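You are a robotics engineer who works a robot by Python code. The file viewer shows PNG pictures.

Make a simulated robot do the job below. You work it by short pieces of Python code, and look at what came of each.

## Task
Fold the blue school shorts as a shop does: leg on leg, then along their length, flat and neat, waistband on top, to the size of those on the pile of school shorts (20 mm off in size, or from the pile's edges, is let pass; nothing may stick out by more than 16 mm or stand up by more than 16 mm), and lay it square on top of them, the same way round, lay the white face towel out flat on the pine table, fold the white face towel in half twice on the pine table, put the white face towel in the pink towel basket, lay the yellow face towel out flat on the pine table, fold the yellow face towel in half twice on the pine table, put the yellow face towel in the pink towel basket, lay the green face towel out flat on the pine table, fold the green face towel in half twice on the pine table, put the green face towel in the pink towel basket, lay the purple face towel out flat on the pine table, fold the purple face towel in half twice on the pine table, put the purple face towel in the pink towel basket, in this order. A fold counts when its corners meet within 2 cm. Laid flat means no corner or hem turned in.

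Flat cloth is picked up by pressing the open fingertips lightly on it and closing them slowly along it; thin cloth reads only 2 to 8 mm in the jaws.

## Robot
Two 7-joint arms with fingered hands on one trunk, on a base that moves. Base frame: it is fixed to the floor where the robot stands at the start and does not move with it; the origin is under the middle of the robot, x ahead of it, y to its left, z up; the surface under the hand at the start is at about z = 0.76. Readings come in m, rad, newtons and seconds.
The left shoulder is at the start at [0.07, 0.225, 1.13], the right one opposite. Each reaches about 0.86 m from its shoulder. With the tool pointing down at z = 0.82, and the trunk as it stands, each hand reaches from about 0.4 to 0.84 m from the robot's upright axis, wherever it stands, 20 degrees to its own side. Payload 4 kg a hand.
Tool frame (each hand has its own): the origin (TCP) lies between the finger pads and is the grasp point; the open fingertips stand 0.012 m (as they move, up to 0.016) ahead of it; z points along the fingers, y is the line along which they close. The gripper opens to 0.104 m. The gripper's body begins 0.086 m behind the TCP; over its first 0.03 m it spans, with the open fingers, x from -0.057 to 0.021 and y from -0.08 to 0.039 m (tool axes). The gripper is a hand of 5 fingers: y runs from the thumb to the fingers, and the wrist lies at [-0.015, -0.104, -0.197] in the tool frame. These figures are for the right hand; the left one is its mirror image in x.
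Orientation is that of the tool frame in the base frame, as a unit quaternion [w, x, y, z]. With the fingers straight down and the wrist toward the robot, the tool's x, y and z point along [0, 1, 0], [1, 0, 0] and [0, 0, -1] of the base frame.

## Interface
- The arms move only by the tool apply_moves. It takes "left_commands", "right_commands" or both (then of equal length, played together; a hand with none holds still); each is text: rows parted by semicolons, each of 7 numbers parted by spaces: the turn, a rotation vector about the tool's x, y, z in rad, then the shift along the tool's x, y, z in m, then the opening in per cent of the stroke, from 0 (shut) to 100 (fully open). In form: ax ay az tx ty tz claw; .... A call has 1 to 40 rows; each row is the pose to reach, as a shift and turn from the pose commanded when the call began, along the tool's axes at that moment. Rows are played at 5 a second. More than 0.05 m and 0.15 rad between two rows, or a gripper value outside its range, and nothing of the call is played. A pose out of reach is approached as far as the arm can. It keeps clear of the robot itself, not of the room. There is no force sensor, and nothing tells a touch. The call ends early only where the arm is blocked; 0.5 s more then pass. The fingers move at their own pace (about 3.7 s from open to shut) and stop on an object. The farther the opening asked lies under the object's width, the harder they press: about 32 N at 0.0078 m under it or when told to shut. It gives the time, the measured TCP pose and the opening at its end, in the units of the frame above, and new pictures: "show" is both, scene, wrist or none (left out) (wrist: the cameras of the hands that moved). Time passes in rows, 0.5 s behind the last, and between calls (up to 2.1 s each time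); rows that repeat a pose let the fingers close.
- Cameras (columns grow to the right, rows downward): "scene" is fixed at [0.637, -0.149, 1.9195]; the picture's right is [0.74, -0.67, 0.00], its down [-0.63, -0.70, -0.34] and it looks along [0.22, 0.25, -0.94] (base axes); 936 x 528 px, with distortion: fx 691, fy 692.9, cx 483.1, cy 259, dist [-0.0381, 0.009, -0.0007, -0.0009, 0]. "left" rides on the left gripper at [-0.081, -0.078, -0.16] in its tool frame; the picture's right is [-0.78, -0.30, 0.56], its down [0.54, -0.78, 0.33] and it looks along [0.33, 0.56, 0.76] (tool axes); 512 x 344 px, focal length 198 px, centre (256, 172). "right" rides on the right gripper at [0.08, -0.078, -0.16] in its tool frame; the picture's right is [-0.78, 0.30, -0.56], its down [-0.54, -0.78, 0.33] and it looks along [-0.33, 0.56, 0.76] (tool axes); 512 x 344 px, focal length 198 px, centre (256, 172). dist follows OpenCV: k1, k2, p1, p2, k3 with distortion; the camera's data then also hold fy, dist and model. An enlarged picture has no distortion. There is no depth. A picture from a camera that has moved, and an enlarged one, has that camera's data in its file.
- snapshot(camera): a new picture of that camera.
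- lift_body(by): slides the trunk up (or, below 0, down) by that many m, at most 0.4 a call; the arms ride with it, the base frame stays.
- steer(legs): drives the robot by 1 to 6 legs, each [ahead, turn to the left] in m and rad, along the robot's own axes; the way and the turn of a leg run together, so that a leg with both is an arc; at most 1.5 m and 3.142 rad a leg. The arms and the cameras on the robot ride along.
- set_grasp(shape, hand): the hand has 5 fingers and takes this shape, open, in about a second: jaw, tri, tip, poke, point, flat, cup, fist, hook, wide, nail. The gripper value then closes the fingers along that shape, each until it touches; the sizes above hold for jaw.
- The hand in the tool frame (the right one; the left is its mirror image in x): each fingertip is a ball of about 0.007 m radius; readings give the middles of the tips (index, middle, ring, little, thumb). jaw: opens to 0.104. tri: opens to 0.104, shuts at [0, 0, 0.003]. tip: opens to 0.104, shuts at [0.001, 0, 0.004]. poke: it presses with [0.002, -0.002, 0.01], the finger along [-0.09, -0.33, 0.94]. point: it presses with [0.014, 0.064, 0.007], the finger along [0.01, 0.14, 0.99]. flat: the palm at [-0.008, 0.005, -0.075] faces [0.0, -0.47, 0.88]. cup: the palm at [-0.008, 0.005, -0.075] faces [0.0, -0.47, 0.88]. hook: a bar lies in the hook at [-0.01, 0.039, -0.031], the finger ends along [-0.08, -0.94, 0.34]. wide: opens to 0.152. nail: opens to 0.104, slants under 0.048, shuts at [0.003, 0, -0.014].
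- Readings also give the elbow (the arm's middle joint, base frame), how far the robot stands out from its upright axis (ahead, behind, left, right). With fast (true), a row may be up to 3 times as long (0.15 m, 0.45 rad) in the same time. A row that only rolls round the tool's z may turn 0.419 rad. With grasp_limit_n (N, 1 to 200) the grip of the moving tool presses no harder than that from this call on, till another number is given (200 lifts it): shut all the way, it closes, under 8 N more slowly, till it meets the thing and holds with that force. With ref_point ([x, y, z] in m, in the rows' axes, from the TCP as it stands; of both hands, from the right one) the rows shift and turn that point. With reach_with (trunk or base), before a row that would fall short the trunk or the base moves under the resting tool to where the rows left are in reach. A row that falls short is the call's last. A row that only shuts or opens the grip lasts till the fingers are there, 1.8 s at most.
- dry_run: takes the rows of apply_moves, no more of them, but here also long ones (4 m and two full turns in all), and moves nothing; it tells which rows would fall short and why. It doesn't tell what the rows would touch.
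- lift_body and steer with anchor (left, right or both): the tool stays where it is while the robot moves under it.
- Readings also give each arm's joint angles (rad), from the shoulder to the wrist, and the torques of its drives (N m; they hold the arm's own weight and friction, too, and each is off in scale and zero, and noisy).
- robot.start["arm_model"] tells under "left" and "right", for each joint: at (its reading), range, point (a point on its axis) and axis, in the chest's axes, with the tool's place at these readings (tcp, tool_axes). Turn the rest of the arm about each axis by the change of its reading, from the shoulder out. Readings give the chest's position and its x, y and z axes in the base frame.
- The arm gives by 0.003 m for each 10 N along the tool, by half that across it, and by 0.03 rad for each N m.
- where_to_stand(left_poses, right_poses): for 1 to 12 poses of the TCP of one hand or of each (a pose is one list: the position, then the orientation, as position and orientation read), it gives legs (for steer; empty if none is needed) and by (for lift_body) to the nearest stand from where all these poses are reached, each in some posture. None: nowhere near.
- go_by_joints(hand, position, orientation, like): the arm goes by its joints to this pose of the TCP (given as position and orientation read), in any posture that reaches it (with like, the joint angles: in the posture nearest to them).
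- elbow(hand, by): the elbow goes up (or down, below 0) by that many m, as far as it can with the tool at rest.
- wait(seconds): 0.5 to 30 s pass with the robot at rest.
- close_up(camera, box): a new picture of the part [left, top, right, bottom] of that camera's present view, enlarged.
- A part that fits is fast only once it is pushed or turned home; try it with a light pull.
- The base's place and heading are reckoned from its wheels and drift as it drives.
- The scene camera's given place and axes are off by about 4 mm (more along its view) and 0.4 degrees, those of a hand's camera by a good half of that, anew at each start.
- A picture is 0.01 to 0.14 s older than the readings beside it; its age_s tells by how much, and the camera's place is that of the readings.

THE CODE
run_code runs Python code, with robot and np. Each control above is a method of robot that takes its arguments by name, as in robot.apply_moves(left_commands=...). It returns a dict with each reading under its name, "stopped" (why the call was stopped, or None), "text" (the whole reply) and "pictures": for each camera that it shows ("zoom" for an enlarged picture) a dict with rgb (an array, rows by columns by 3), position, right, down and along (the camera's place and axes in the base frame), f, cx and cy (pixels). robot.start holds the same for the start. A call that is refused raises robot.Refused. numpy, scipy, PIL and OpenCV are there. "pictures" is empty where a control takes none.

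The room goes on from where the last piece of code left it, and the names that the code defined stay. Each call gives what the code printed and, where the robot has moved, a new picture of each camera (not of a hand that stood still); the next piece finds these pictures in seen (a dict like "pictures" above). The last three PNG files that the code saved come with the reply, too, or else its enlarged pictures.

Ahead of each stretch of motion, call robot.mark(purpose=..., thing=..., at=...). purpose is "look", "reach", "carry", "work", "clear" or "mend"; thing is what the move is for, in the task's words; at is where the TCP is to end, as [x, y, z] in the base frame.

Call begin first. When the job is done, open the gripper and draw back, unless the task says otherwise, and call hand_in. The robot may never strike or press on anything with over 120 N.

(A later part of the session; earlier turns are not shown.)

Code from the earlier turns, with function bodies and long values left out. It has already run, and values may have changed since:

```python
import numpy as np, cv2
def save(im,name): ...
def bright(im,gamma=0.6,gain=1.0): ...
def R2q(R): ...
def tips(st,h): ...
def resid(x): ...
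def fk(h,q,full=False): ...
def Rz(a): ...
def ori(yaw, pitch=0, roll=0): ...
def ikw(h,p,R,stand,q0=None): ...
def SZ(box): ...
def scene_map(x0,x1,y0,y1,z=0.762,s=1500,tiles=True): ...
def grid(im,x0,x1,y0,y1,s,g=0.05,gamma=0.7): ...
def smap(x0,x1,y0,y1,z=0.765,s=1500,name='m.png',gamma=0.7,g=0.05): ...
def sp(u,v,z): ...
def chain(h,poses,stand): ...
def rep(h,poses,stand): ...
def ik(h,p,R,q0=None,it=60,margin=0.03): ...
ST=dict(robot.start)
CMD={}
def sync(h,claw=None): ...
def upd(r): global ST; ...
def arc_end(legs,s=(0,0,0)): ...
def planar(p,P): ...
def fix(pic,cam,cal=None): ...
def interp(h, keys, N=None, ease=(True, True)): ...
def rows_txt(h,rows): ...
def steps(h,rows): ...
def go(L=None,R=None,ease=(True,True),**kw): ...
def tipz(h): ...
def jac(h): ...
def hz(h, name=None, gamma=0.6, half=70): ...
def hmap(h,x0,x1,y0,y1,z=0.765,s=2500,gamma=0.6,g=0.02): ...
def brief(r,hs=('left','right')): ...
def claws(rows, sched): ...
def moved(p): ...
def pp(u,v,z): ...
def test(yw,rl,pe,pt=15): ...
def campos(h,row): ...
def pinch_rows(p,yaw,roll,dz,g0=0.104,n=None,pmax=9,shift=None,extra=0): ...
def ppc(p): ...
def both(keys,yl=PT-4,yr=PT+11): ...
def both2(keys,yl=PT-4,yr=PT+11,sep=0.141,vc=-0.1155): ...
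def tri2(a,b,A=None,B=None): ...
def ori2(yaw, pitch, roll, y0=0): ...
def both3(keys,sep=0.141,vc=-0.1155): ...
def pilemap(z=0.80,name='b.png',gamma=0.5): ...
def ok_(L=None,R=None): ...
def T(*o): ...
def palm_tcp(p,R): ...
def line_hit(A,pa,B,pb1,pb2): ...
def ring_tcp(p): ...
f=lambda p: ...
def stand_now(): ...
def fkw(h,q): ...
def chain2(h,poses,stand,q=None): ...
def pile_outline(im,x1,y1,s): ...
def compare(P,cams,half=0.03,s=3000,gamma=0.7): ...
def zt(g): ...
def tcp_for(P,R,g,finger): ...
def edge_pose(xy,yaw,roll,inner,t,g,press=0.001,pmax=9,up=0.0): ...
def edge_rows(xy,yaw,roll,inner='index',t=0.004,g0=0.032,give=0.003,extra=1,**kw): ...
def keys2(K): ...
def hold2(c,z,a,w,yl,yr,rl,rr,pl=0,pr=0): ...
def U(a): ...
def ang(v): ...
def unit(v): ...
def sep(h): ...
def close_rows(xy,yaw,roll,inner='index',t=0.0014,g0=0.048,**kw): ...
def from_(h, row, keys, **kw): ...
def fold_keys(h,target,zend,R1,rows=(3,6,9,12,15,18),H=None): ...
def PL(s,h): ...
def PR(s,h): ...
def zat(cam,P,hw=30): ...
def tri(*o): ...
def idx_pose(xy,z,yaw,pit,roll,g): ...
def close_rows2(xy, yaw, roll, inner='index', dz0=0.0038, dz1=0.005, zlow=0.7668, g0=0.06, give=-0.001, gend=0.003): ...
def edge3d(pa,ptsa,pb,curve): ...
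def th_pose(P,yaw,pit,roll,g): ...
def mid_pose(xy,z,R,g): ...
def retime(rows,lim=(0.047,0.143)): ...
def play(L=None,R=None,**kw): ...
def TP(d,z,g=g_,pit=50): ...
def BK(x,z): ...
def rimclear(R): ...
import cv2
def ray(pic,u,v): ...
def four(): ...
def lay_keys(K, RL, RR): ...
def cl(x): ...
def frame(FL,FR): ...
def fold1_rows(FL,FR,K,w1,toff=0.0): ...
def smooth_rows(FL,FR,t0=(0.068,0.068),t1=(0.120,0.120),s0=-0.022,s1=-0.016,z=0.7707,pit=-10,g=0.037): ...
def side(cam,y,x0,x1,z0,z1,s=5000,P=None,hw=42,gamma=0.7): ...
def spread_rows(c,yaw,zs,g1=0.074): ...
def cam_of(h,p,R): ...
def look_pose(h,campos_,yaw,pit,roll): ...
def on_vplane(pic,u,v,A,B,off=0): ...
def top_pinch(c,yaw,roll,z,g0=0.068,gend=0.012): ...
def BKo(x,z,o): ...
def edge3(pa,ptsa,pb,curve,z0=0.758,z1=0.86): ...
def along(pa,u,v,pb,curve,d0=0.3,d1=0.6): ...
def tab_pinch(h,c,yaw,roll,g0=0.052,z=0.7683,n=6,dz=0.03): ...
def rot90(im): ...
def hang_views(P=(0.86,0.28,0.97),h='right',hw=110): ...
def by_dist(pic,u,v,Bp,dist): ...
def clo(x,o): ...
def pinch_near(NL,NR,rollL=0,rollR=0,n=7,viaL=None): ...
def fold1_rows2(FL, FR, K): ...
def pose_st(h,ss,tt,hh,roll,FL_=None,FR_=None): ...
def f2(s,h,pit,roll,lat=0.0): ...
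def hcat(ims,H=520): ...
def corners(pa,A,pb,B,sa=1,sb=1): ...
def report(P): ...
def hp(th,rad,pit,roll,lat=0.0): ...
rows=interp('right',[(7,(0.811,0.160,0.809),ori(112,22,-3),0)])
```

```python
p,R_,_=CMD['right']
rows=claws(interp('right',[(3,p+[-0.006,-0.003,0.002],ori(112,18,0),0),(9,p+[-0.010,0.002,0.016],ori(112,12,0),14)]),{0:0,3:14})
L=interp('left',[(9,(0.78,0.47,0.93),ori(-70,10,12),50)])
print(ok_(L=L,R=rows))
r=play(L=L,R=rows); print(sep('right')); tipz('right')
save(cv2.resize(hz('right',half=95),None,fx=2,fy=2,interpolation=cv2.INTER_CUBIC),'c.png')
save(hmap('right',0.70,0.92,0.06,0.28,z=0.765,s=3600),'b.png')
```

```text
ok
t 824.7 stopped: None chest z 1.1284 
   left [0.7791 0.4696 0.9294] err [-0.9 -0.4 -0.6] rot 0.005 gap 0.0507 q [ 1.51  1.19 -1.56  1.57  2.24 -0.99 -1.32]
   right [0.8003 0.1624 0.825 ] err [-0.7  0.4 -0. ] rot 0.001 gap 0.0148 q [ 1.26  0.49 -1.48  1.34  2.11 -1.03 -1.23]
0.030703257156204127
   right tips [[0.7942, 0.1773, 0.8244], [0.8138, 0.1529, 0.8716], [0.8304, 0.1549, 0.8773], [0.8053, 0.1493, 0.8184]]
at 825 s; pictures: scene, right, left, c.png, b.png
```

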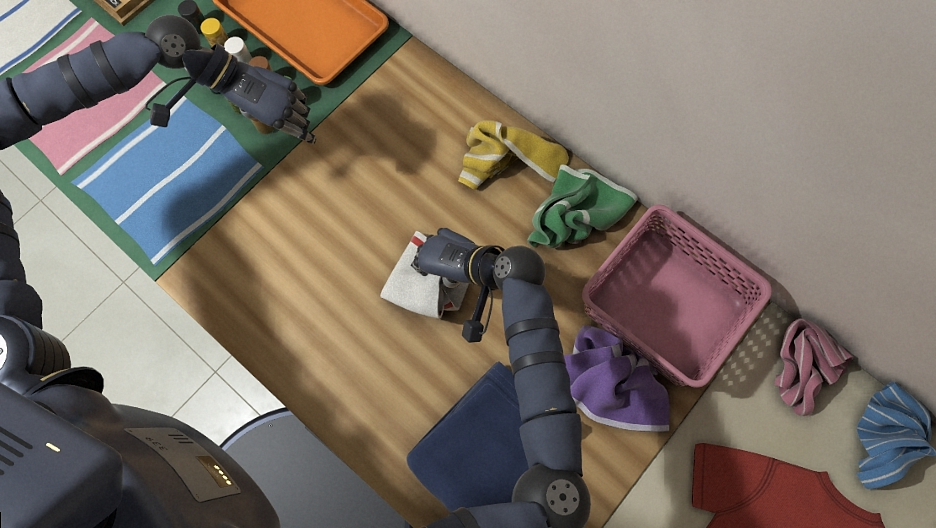

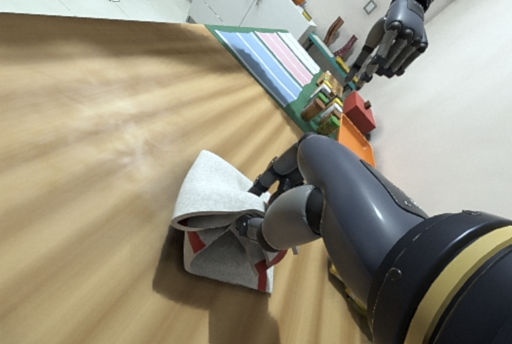

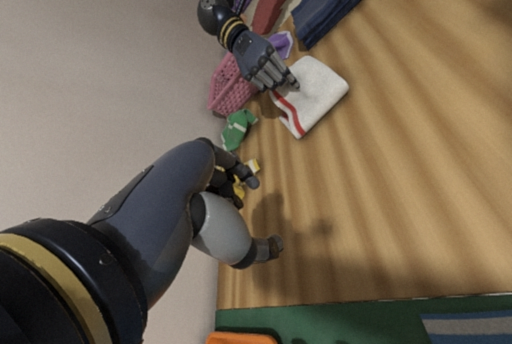

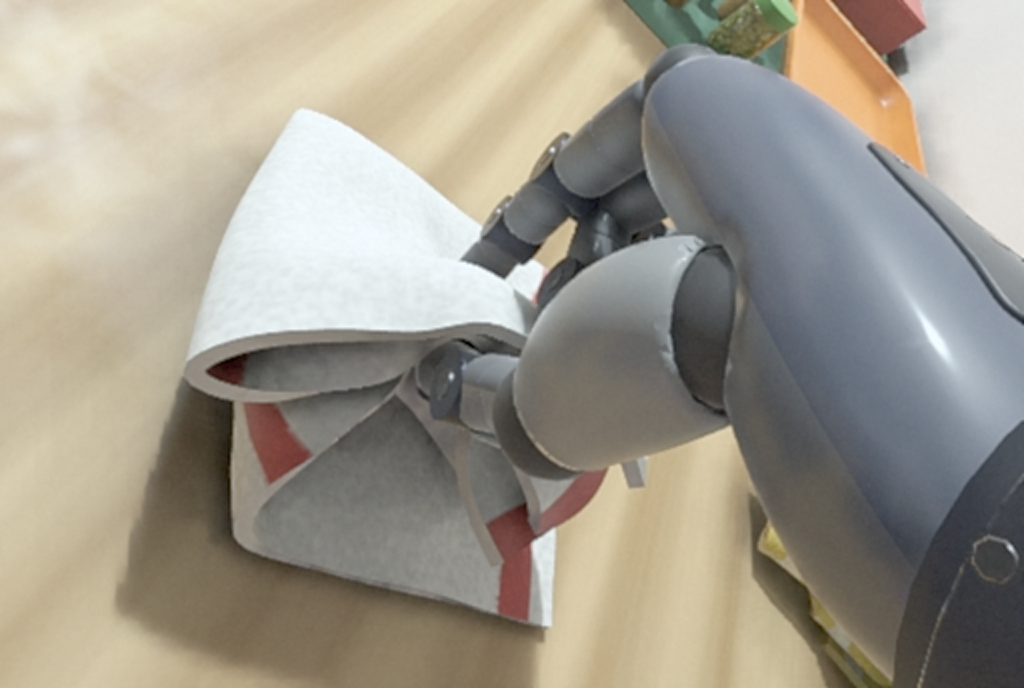

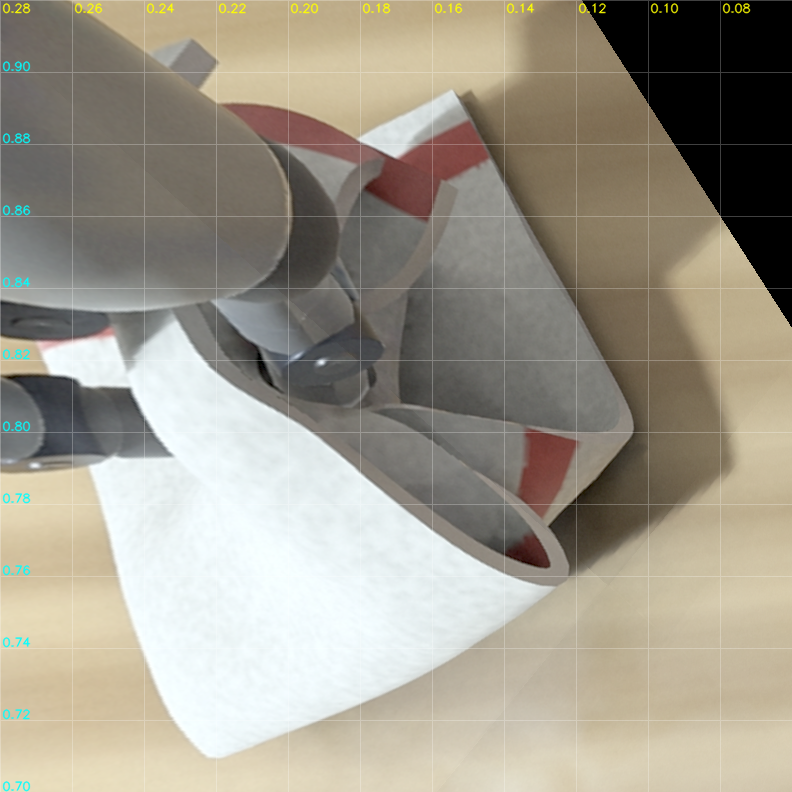

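```python
p,R_,_=CMD['right']
rows=[(p+[-0.001*i,0,0],R_,24) for i in range(1,4)]
r=play(R=rows); print(sep('right')); tipz('right')
save(cv2.resize(hz('right',half=95),None,fx=2,fy=2,interpolation=cv2.INTER_CUBIC),'c.png')
save(hmap('right',0.70,0.92,0.06,0.28,z=0.765,s=3600),'b.png')
```

```text
t 825.7 stopped: None chest z 1.1284 
   right [0.798  0.1624 0.8246] err [ 0.   0.4 -0.4] rot 0.001 gap 0.0241 q [ 1.25  0.5  -1.48  1.35  2.11 -1.03 -1.22]
0.041245727051417096
   right tips [[0.7902, 0.1813, 0.8248], [0.8115, 0.1529, 0.8712], [0.8281, 0.1549, 0.8769], [0.8065, 0.144, 0.8177]]
at 826 s; pictures: scene, right, c.png, b.png
```

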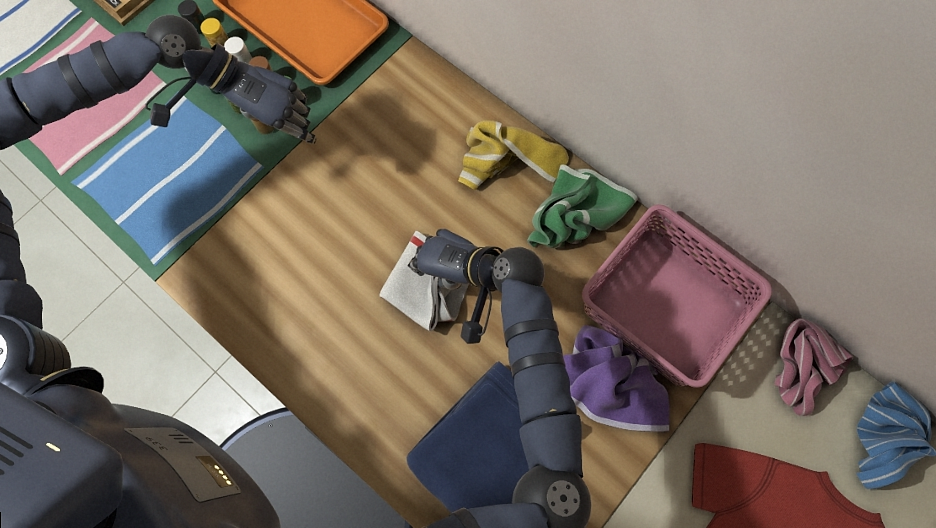

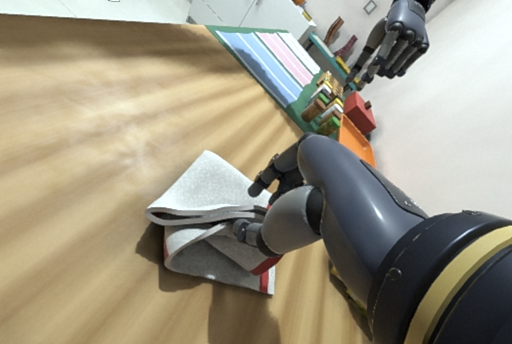

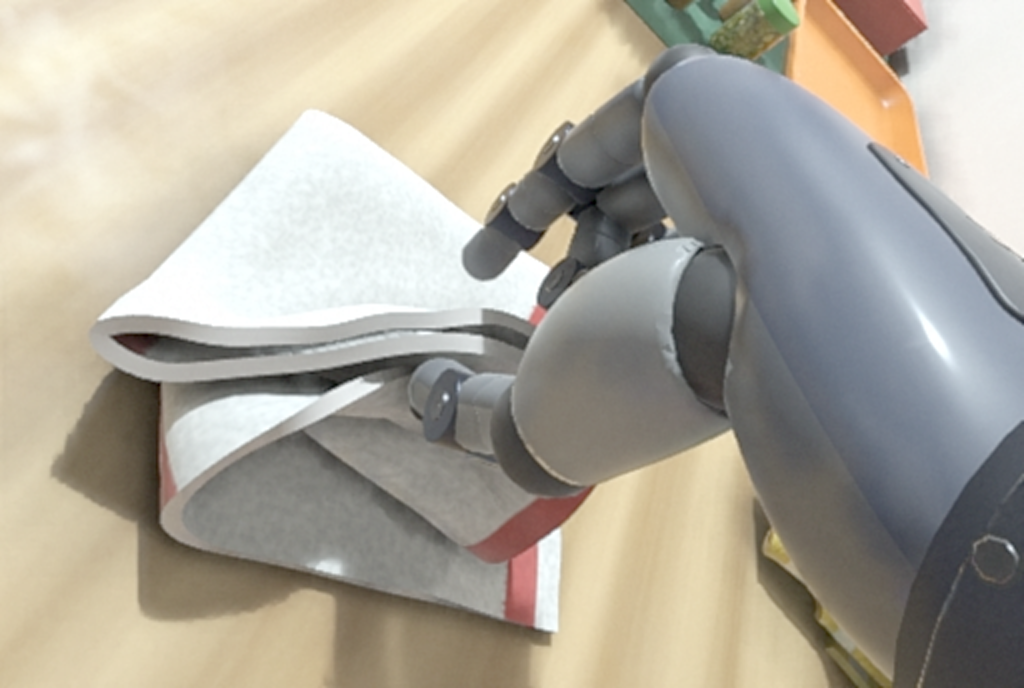

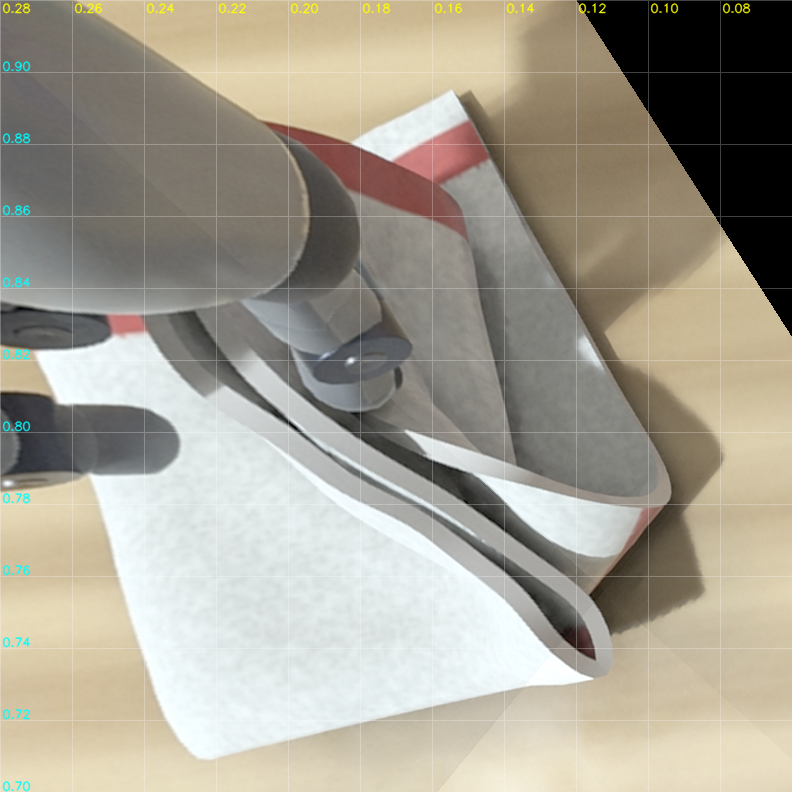

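```python
rows=claws(interp('right',[(5,(0.808,0.138,0.826),ori(112,20,0),50),(10,(0.822,0.105,0.828),ori(110,22,0),60),(19,(0.83,-0.04,0.92),ori(100,12,-3),66)]),{0:66})
robot.mark(purpose='clear',thing='white face towel',at=[0.83,-0.04,0.92])
r=play(R=rows)
zr=zat('right',(0.83,0.14,0.778),hw=52); save(cv2.resize(bright(zr['rgb'],0.8),None,fx=2,fy=2,interpolation=cv2.INTER_CUBIC),'b.png')
smap(0.68,0.92,0.06,0.30,z=0.775,s=3500,name='a.png',g=0.02)
```

```text
t 830.2 stopped: None chest z 1.1291 
   right [ 0.8294 -0.0398  0.92  ] err [-0.6  0.2  0. ] rot 0.005 gap 0.0711 q [ 1.3   1.02 -1.31  1.56  2.2  -1.18 -1.23]
map: x=0.920-row/3500  y=0.300-col/3500
at 830 s; pictures: scene, right, b.png, a.png
```

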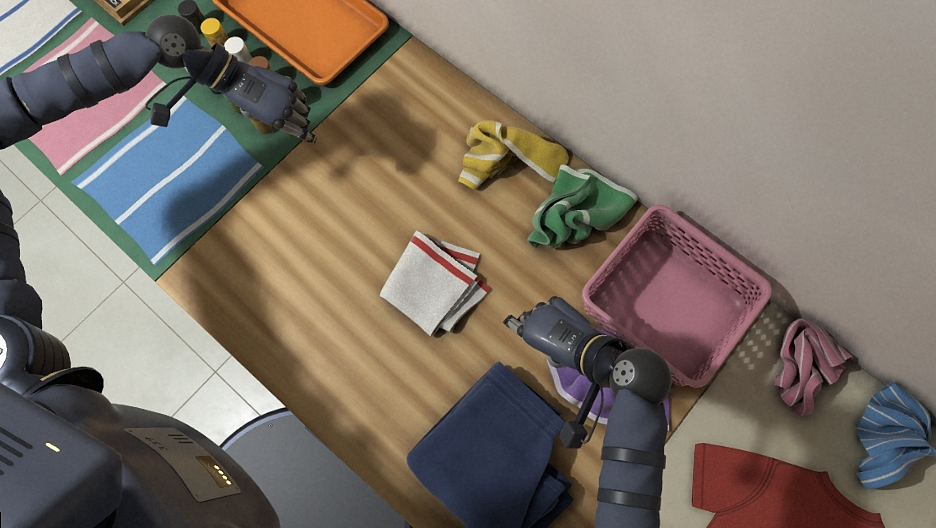

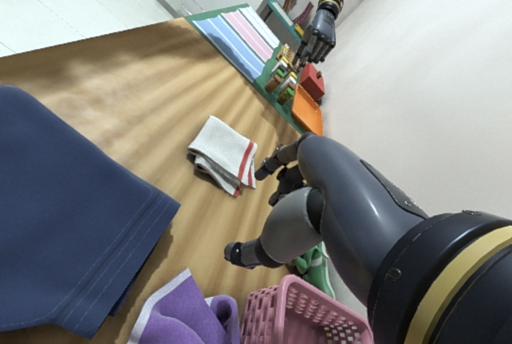

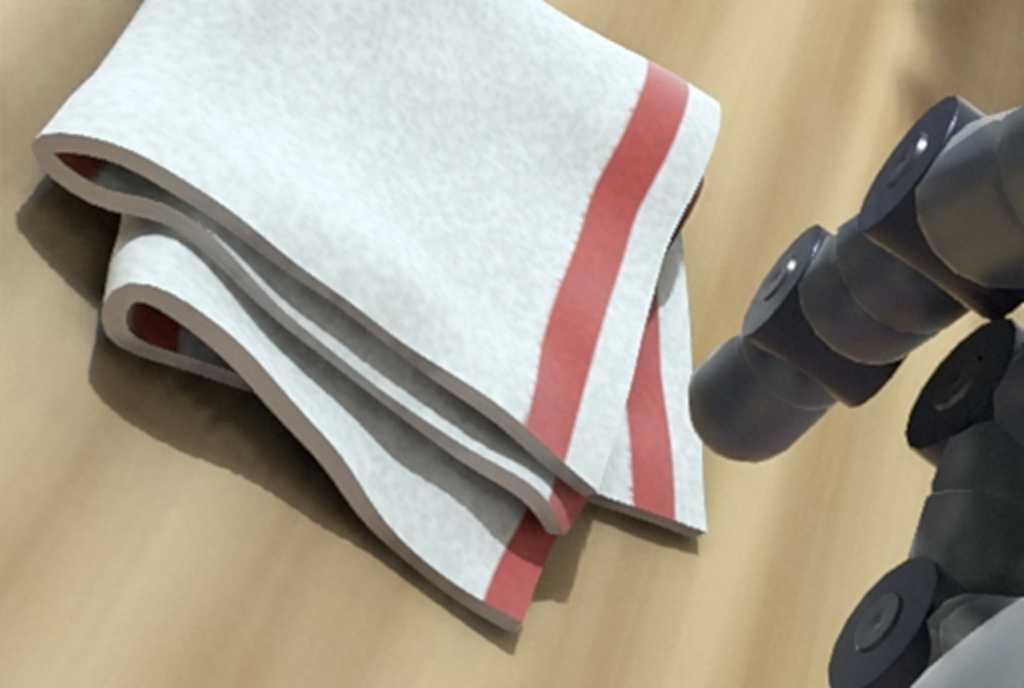

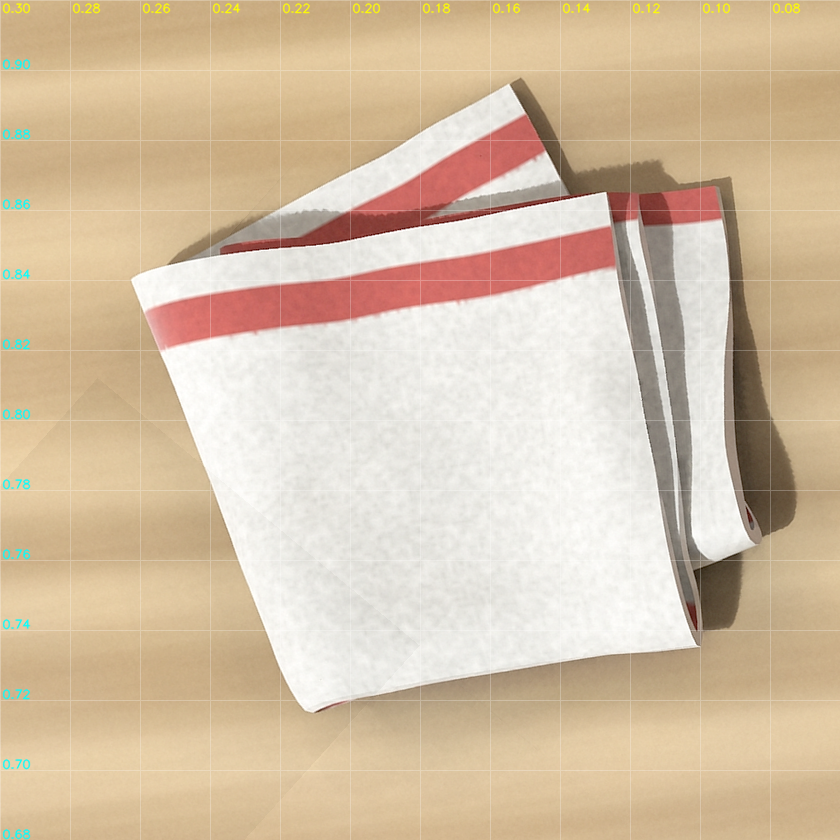

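```python
smap(0.78,0.93,0.06,0.21,z=0.765,s=5600,name='a.png',g=0.02)
```

```text
map: x=0.930-row/5600  y=0.210-col/5600
at 830 s; pictures: a.png
```

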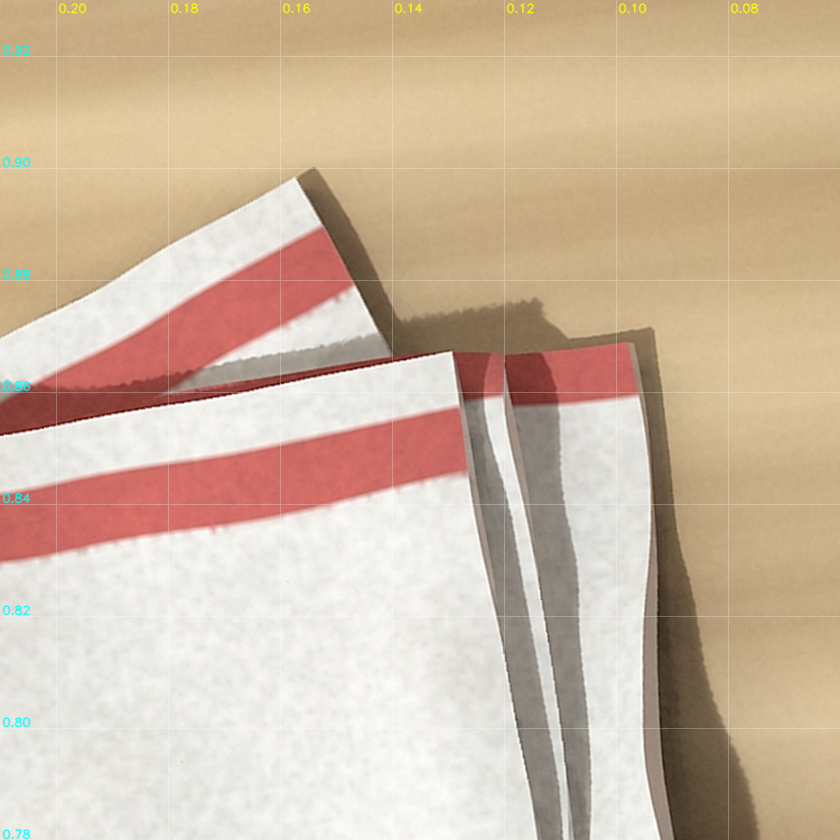

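```python
xyL=np.array([0.8672,0.1857]); ywL=-61
pL0,RL0=edge_pose(xyL,ywL,6,'thumb',0.0014,0.037); cL=0.037/0.104*100
AL=claws(interp('left',[(8,pL0+np.r_[-0.05*U(ywL),0.075],ori(ywL-3,4,7),cL),(11,pL0+[0,0,0.018],RL0,cL),(14,pL0,RL0,cL)]),{0:cL})
CL=close_rows(xyL,ywL,6,inner='thumb',g0=0.037); pe=CL[-1][0]
BL=from_('left',CL[-1],[(4,pe+[0.002,0.003,0.008],ori(ywL-4,20,6),0)])
L=AL+CL+BL
xyR=np.array([0.826,0.1035]); ywR=1
pR0,RR0=edge_pose(xyR,ywR,8,'thumb',0.0014,0.038); cR=0.038/0.104*100
n=len(L)
AR=claws(interp('right',[(n-8,(0.835,0.02,0.87),ori(25,4,8),cR),(n-2,pR0+[0,-0.012,0.035],ori(ywR,0,8),cR),(n+1,pR0+[0,0,0.012],RR0,cR),(n+3,pR0,RR0,cR)]),{0:cR})
CR=close_rows(xyR,ywR,8,inner='thumb',g0=0.038); pr=CR[-1][0]
BR=from_('right',CR[-1],[(3,pr+[0,-0.004,0.014],None,0)])
R=AR+CR+BR
print(len(L),len(R),ok_(L=L,R=R))
robot.mark(purpose='mend',thing='white face towel',at=[float(v) for v in pe])
r=play(L=L,R=R,grasp_limit_n=12); print(sep('left'),sep('right'))
save(hcat([hz('left'),hz('right')]),'b.png')
zs=zat('scene',(0.83,0.16,0.79),hw=90); save(bright(zs['rgb'],0.8),'a.png')
```

```text
26 40 ok
t 838.7 stopped: None chest z 1.1283 
   left [0.8728 0.1806 0.7812] err [-0.2 -0.3 -0. ] rot 0.003 gap 0.0000 q [ 1.16  0.51 -1.53  1.33  1.98 -0.48 -1.  ]
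   right [0.8339 0.0991 0.7874] err [-0.8  0.   0.2] rot 0.005 gap 0.0000 q [ 1.2   0.59 -1.57  1.84  0.59 -1.27  1.58]
0.01631349134918703 0.008511169132381285
at 839 s; pictures: scene, right, left, b.png, a.png
```

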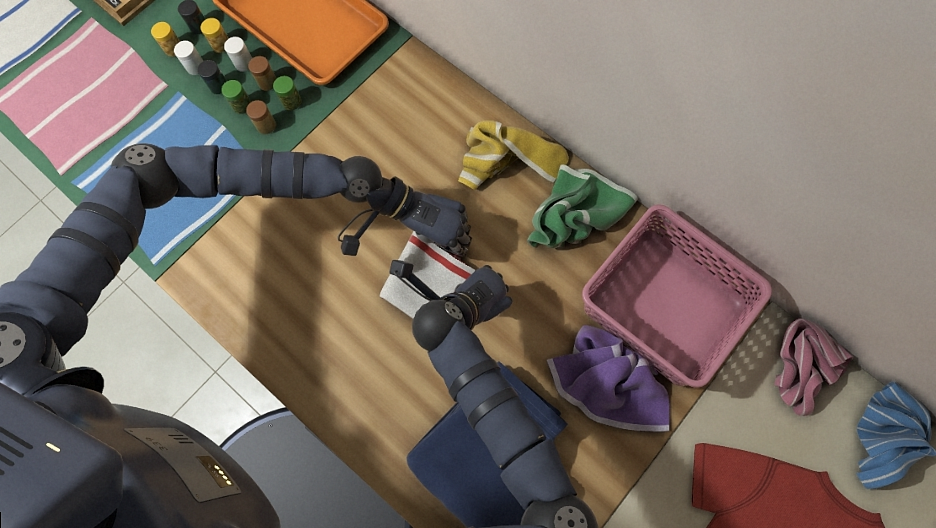

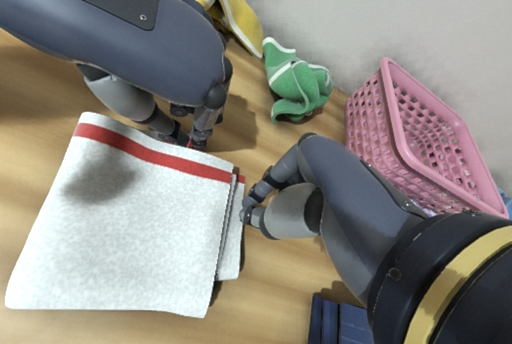

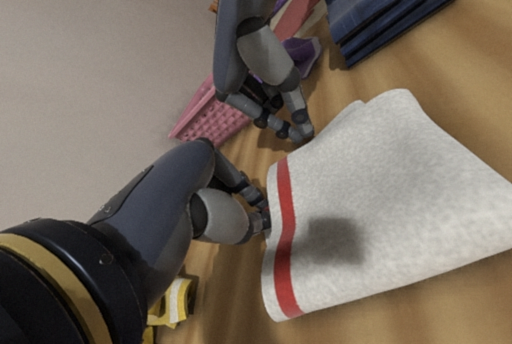

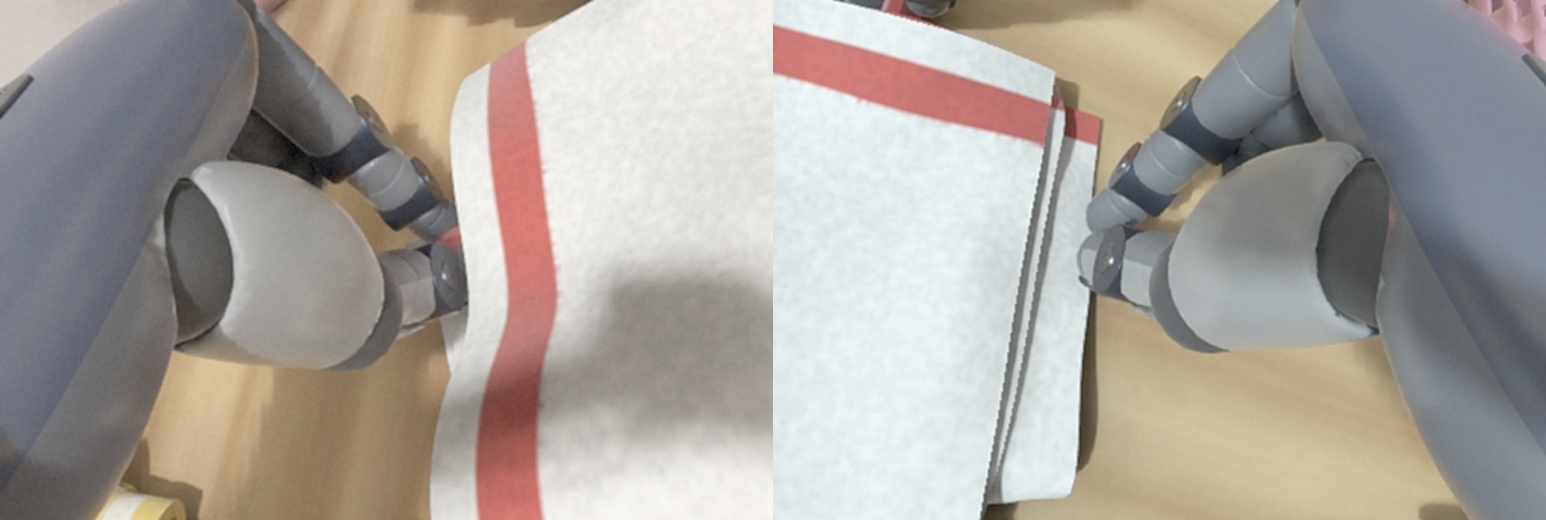

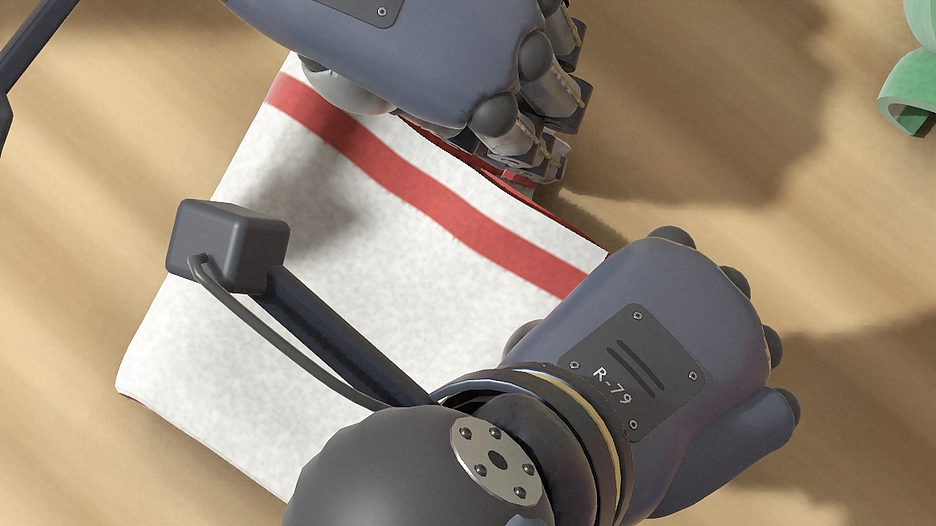

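```python
save(hmap('right',0.74,0.90,0.06,0.22,z=0.766,s=5000),'b.png')
zl=zat('left',(0.83,0.115,0.772),hw=50); save(cv2.resize(bright(zl['rgb'],0.7),None,fx=2,fy=2,interpolation=cv2.INTER_CUBIC),'c.png')
```

```text
at 839 s; pictures: b.png, c.png
```

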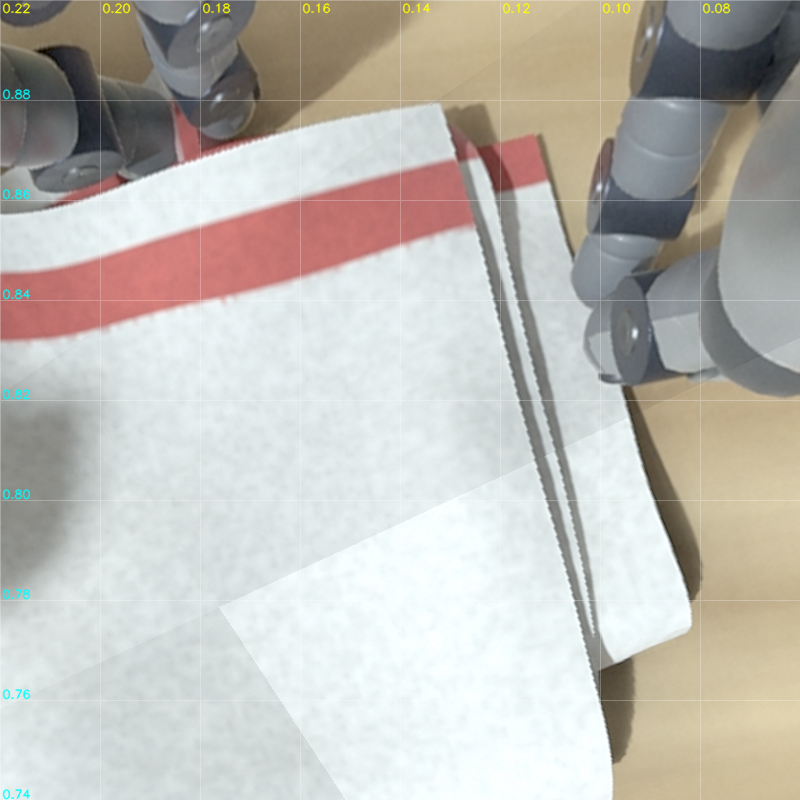

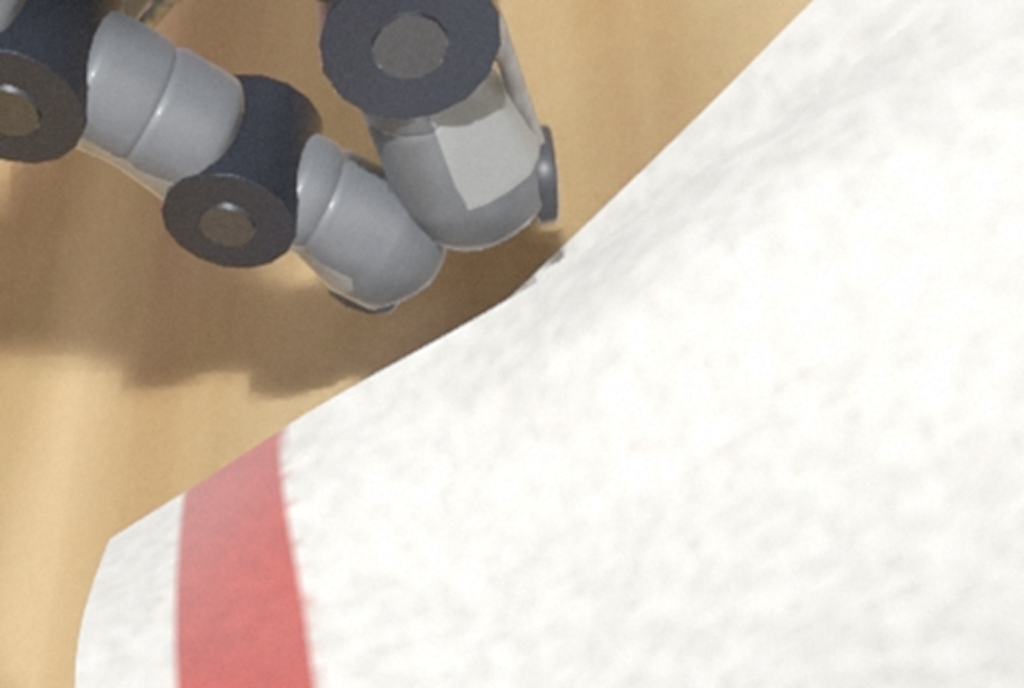

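```python
L=interp('left',[(6,(0.868,0.205,0.87),ori(-63,10,6),0),(14,(0.868,0.25,1.05),ori(-60,6,8),0),(22,(0.885,0.28,1.17),ori(-55,6,10),0)])
R=claws(interp('right',[(5,(0.815,0.06,0.83),ori(8,0,0),40),(14,(0.78,0.08,0.92),ori(45,0,-30),40),(22,(0.78,0.115,0.96),ori(64,0,-50),40)]),{0:40})
print(ok_(L=L,R=R))
robot.mark(purpose='mend',thing='white face towel',at=[0.885,0.28,1.17])
r=play(L=L,R=R); print(sep('left'))
zs,zr=hang_views()
```

```text
ok
t 843.6 stopped: None chest z 1.1292 
   left [0.8844 0.2794 1.1702] err [-0.6 -0.6  0.2] rot 0.003 gap 0.0000 q [ 2.01  0.56 -1.59  1.27  2.02 -1.13 -0.44]
   right [0.78   0.1152 0.9597] err [ 0.   0.2 -0.3] rot 0.004 gap 0.0412 q [ 1.71  0.47 -1.82  2.27  0.51 -1.51  0.68]
0.016024356461337222
at 845 s; pictures: scene, right, left, a.png, b.png
```

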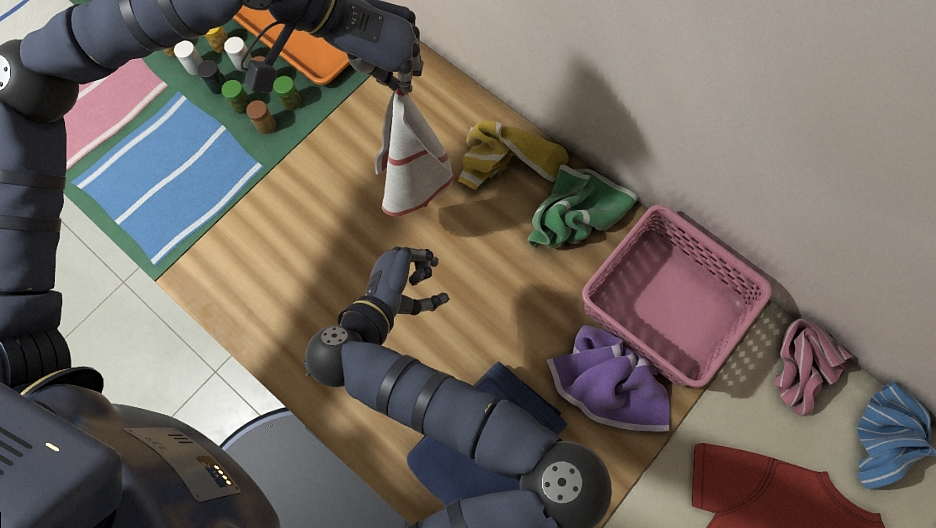

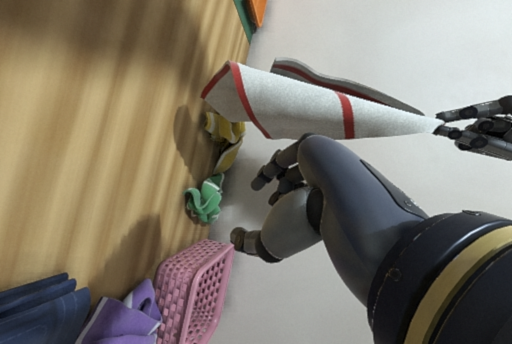

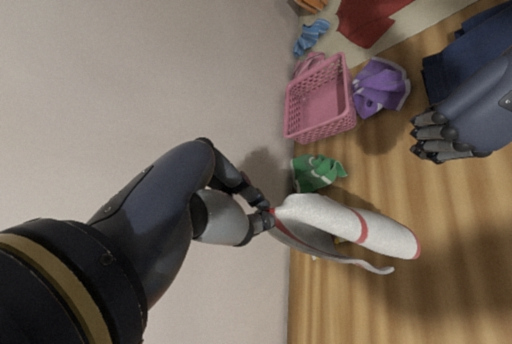

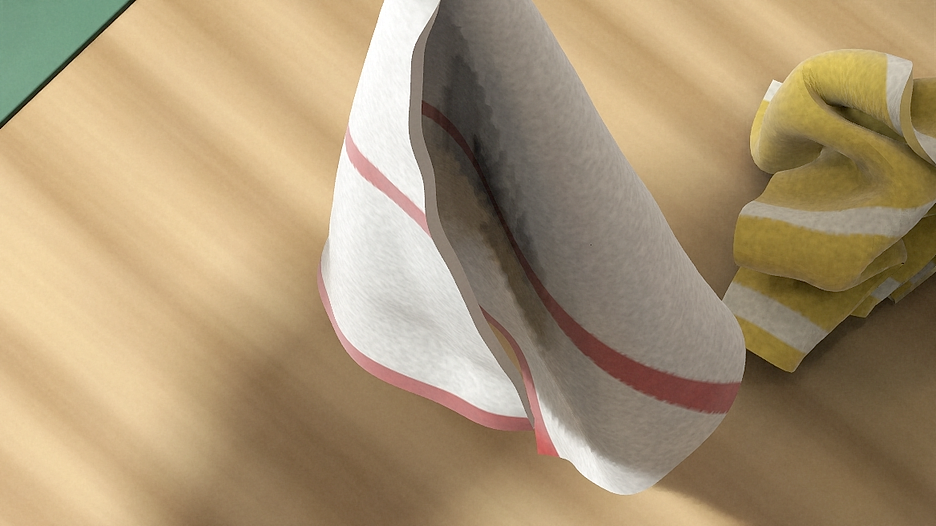

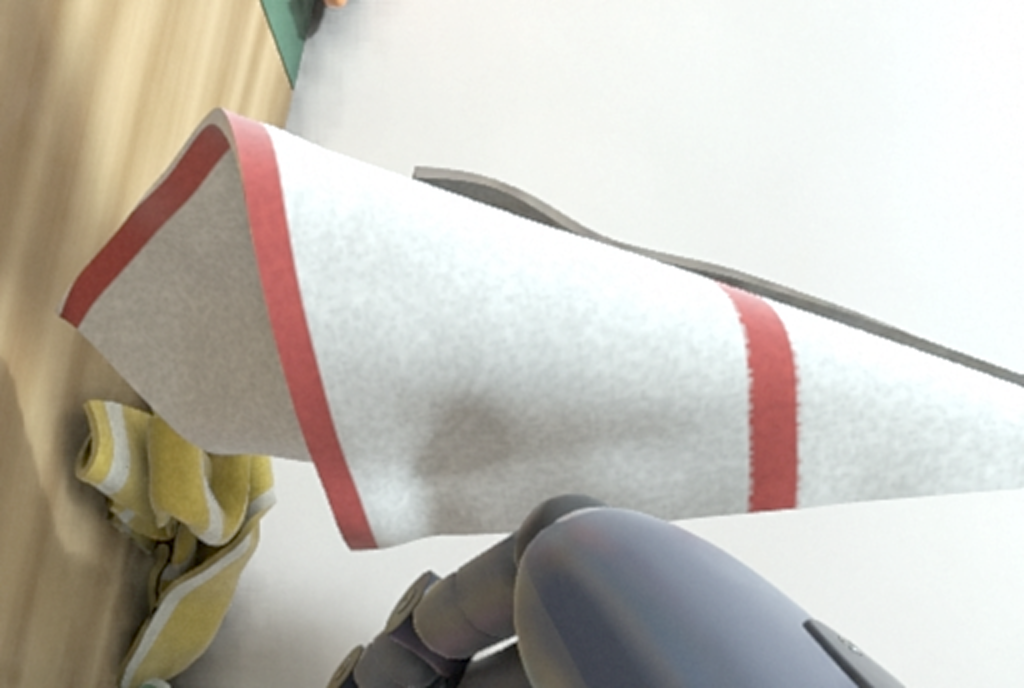

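```python
zs,zr=hang_views(P=(0.87,0.27,0.95))
zl=zat('left',(0.87,0.28,0.93),hw=90); save(cv2.resize(bright(zl['rgb'],0.7),None,fx=2,fy=2,interpolation=cv2.INTER_CUBIC),'c.png')
```

```text
at 850 s; pictures: a.png, b.png, c.png
```

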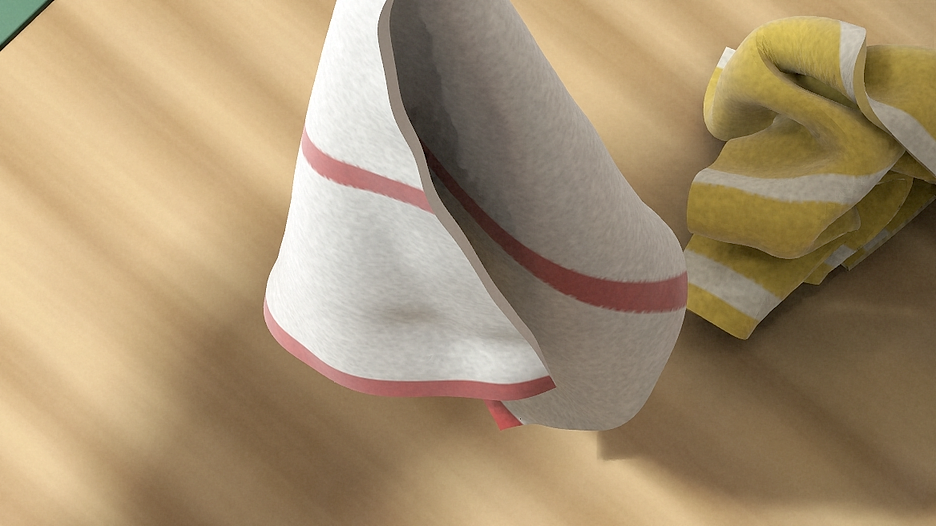

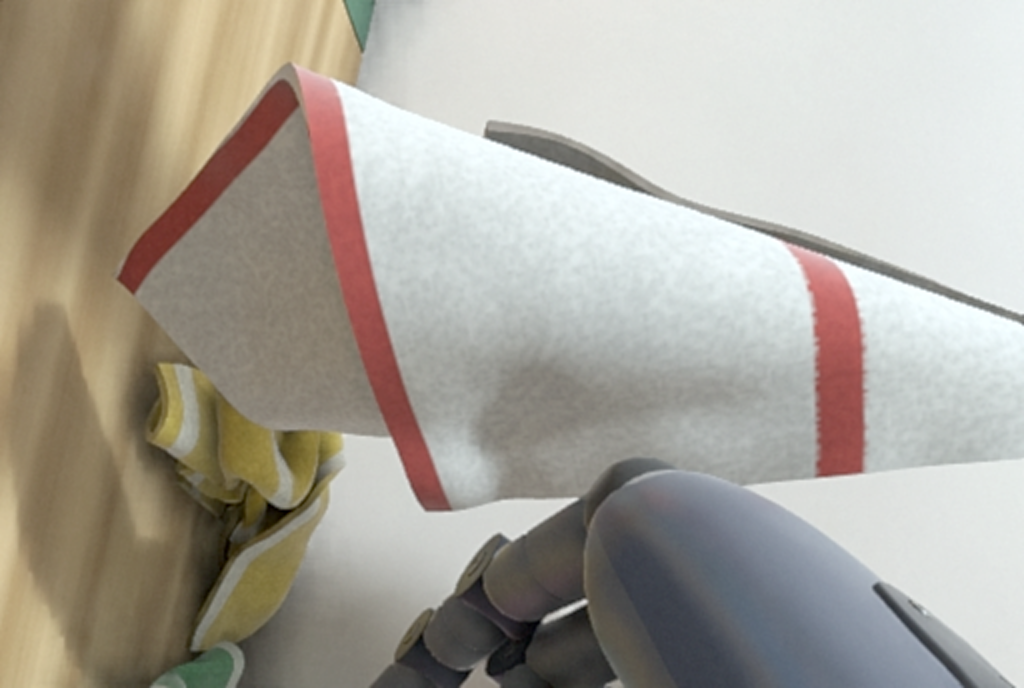

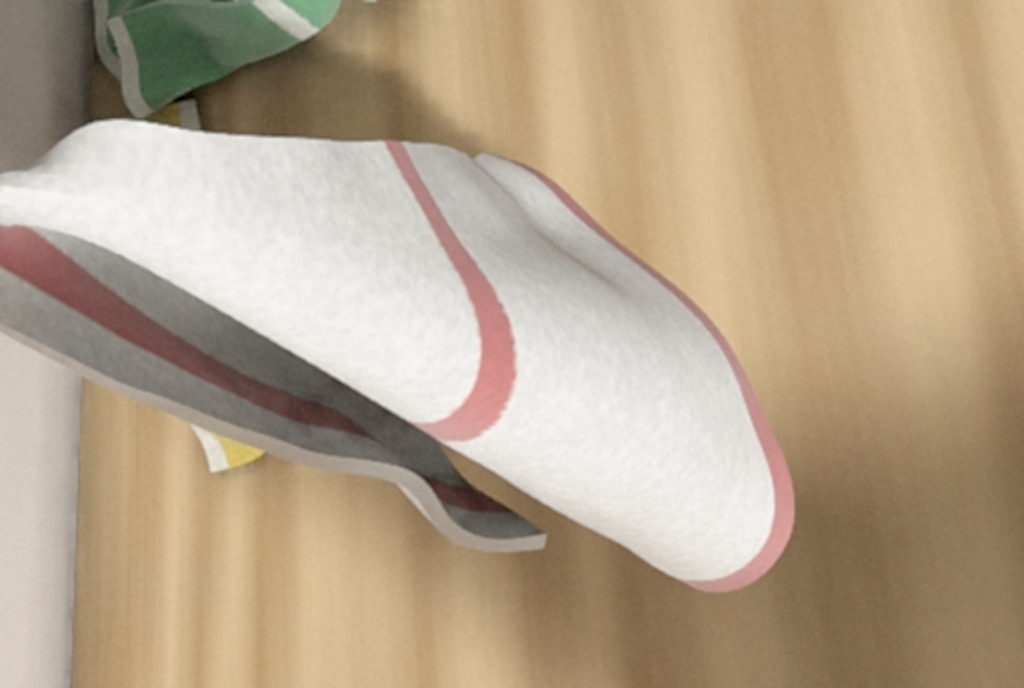

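```python
Cn,e=tri((zs,555,388),(zr,427/2,511/2)); print(Cn,e, np.linalg.norm(Cn-np.array(ST['left_position'])))
print(tri((zs,550,376),(zr,450/2,510/2)), tri((zs,431,211),(zr,817/2,477/2)))
hem=np.array([(427,511),(405,450),(380,400),(355,320),(335,240),(318,160),(303,90),(295,66)])/2
for uv in [(520,397),(480,400),(440,400),(380,397),(330,380),(290,355)]: print(uv,along(zs,*uv,zr,hem,0.9,1.25))
edge=np.array([(427,511),(480,503),(560,498),(700,487),(817,477),(1000,460)])/2
for uv in [(530,335),(500,295),(470,255),(431,200),(405,130)]: print(uv,along(zs,*uv,zr,edge,0.8,1.25))
```

```text
[0.8656 0.2148 0.9368] 0.007145555488083378 0.24289277435034318
(array([0.8656, 0.2164, 0.9441]), np.float64(0.007135351585210489)) (array([0.8509, 0.2404, 1.0484]), np.float64(0.00789334233755532))
(520, 397) (array([0.8587, 0.2359, 0.9154]), np.float64(0.1))
(480, 400) (array([0.8493, 0.2468, 0.9088]), np.float64(0.4))
(440, 400) (array([0.8403, 0.2582, 0.9033]), np.float64(0.2))
(380, 397) (array([0.8273, 0.2764, 0.895 ]), np.float64(0.4))
(330, 380) (array([0.8201, 0.2968, 0.8864]), np.float64(0.4))
(290, 355) (array([0.8176, 0.3183, 0.8762]), np.float64(0.1))
(530, 335) (array([0.8576, 0.2203, 0.9915]), np.float64(0.1))
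(500, 295) (array([0.8528, 0.2256, 1.0192]), np.float64(0.4))
(470, 255) (array([0.8484, 0.231 , 1.0445]), np.float64(0.3))
(431, 200) (array([0.8436, 0.2383, 1.0759]), np.float64(0.5))
(405, 130) (array([0.8485, 0.2531, 1.0917]), np.float64(17.0))
at 850 s; pictures: none, as the robot has not moved
```

```python
ims=[]
for i in range(2):
    zs=zat('scene',(0.865,0.22,0.935),hw=50); zr=zat('right',(0.865,0.22,0.935),hw=50)
    ims.append(hcat([bright(zs['rgb'],0.8),bright(zr['rgb'],0.8)],H=400))
save(np.vstack(ims),'a.png'); print(ims[0].shape, zs['rgb'].shape, zr['rgb'].shape)
```

```text
(400, 1306, 3) (526, 936, 3) (344, 512, 3)
at 854 s; pictures: a.png
```

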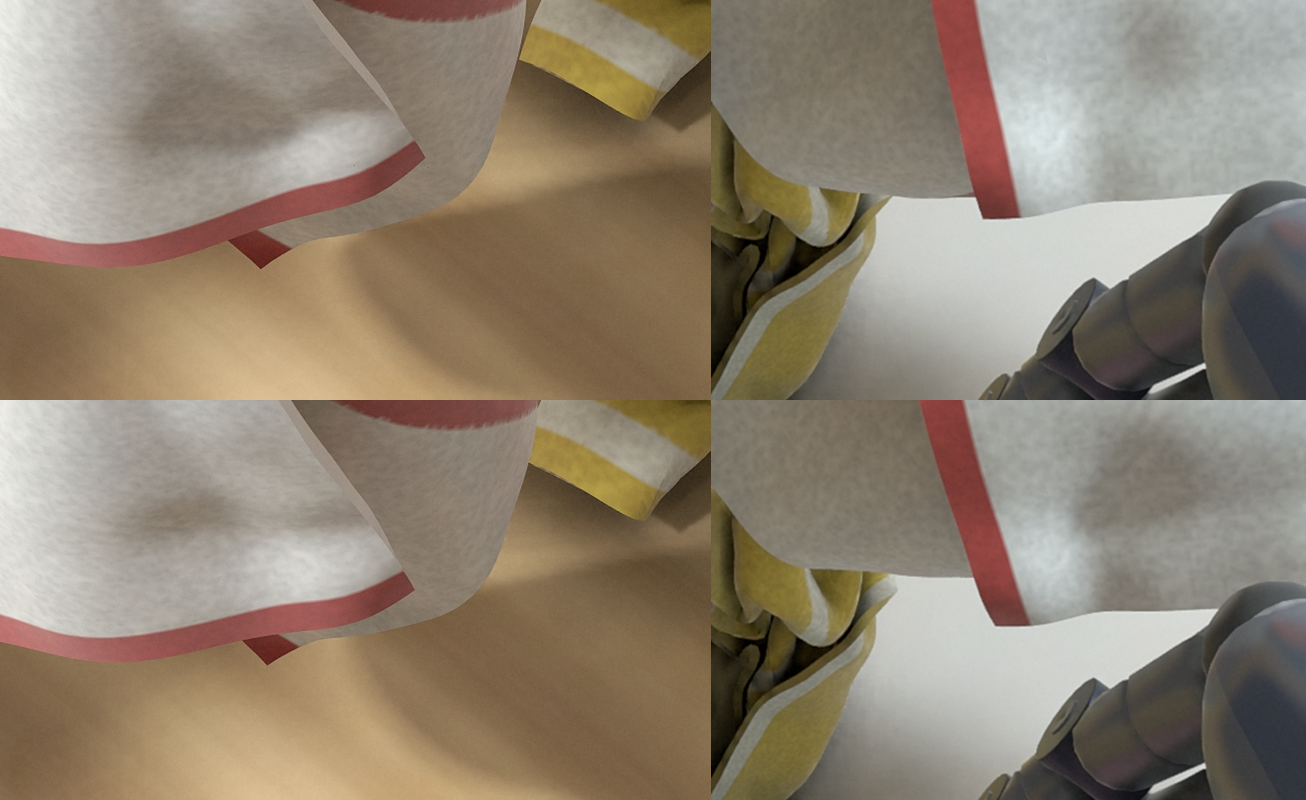

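```python
a=tri((zs,425/0.76,157/0.76),(zr,272/1.163,218/1.163)); b=tri((zs,415/0.76,190/0.76),(zr,285/1.163,226/1.163)); print(a,b)
Cn=np.array([0.866,0.218,0.929]); hd=-57
Pp=Cn+np.r_[-0.020*U(hd),0]+np.array([-0.002,0.002,0.011]); print(Pp)
for nm,R_ in (('hand',ori(33,0,52)),('pron',ori(33,0,-50)),('down',ori(33,0,20))):
    zdir=R_[:,2]; p1=Pp-zdir*0.004
    rows=interp('right',[(10,p1-zdir*0.055,R_,45),(15,p1,R_,45)])
    print(nm,zdir.round(2),ok_(R=rows))
```

```text
(array([0.8858, 0.2228, 0.9234]), np.float64(0.0007904511777117513)) (array([0.8773, 0.2172, 0.9293]), np.float64(0.0003286195785159168))
[0.8531 0.2368 0.94  ]
hand [-0.43  0.66 -0.62] ok
pron [ 0.42 -0.64 -0.64] ok
down [-0.19  0.29 -0.94] ok
at 856 s; pictures: scene
```

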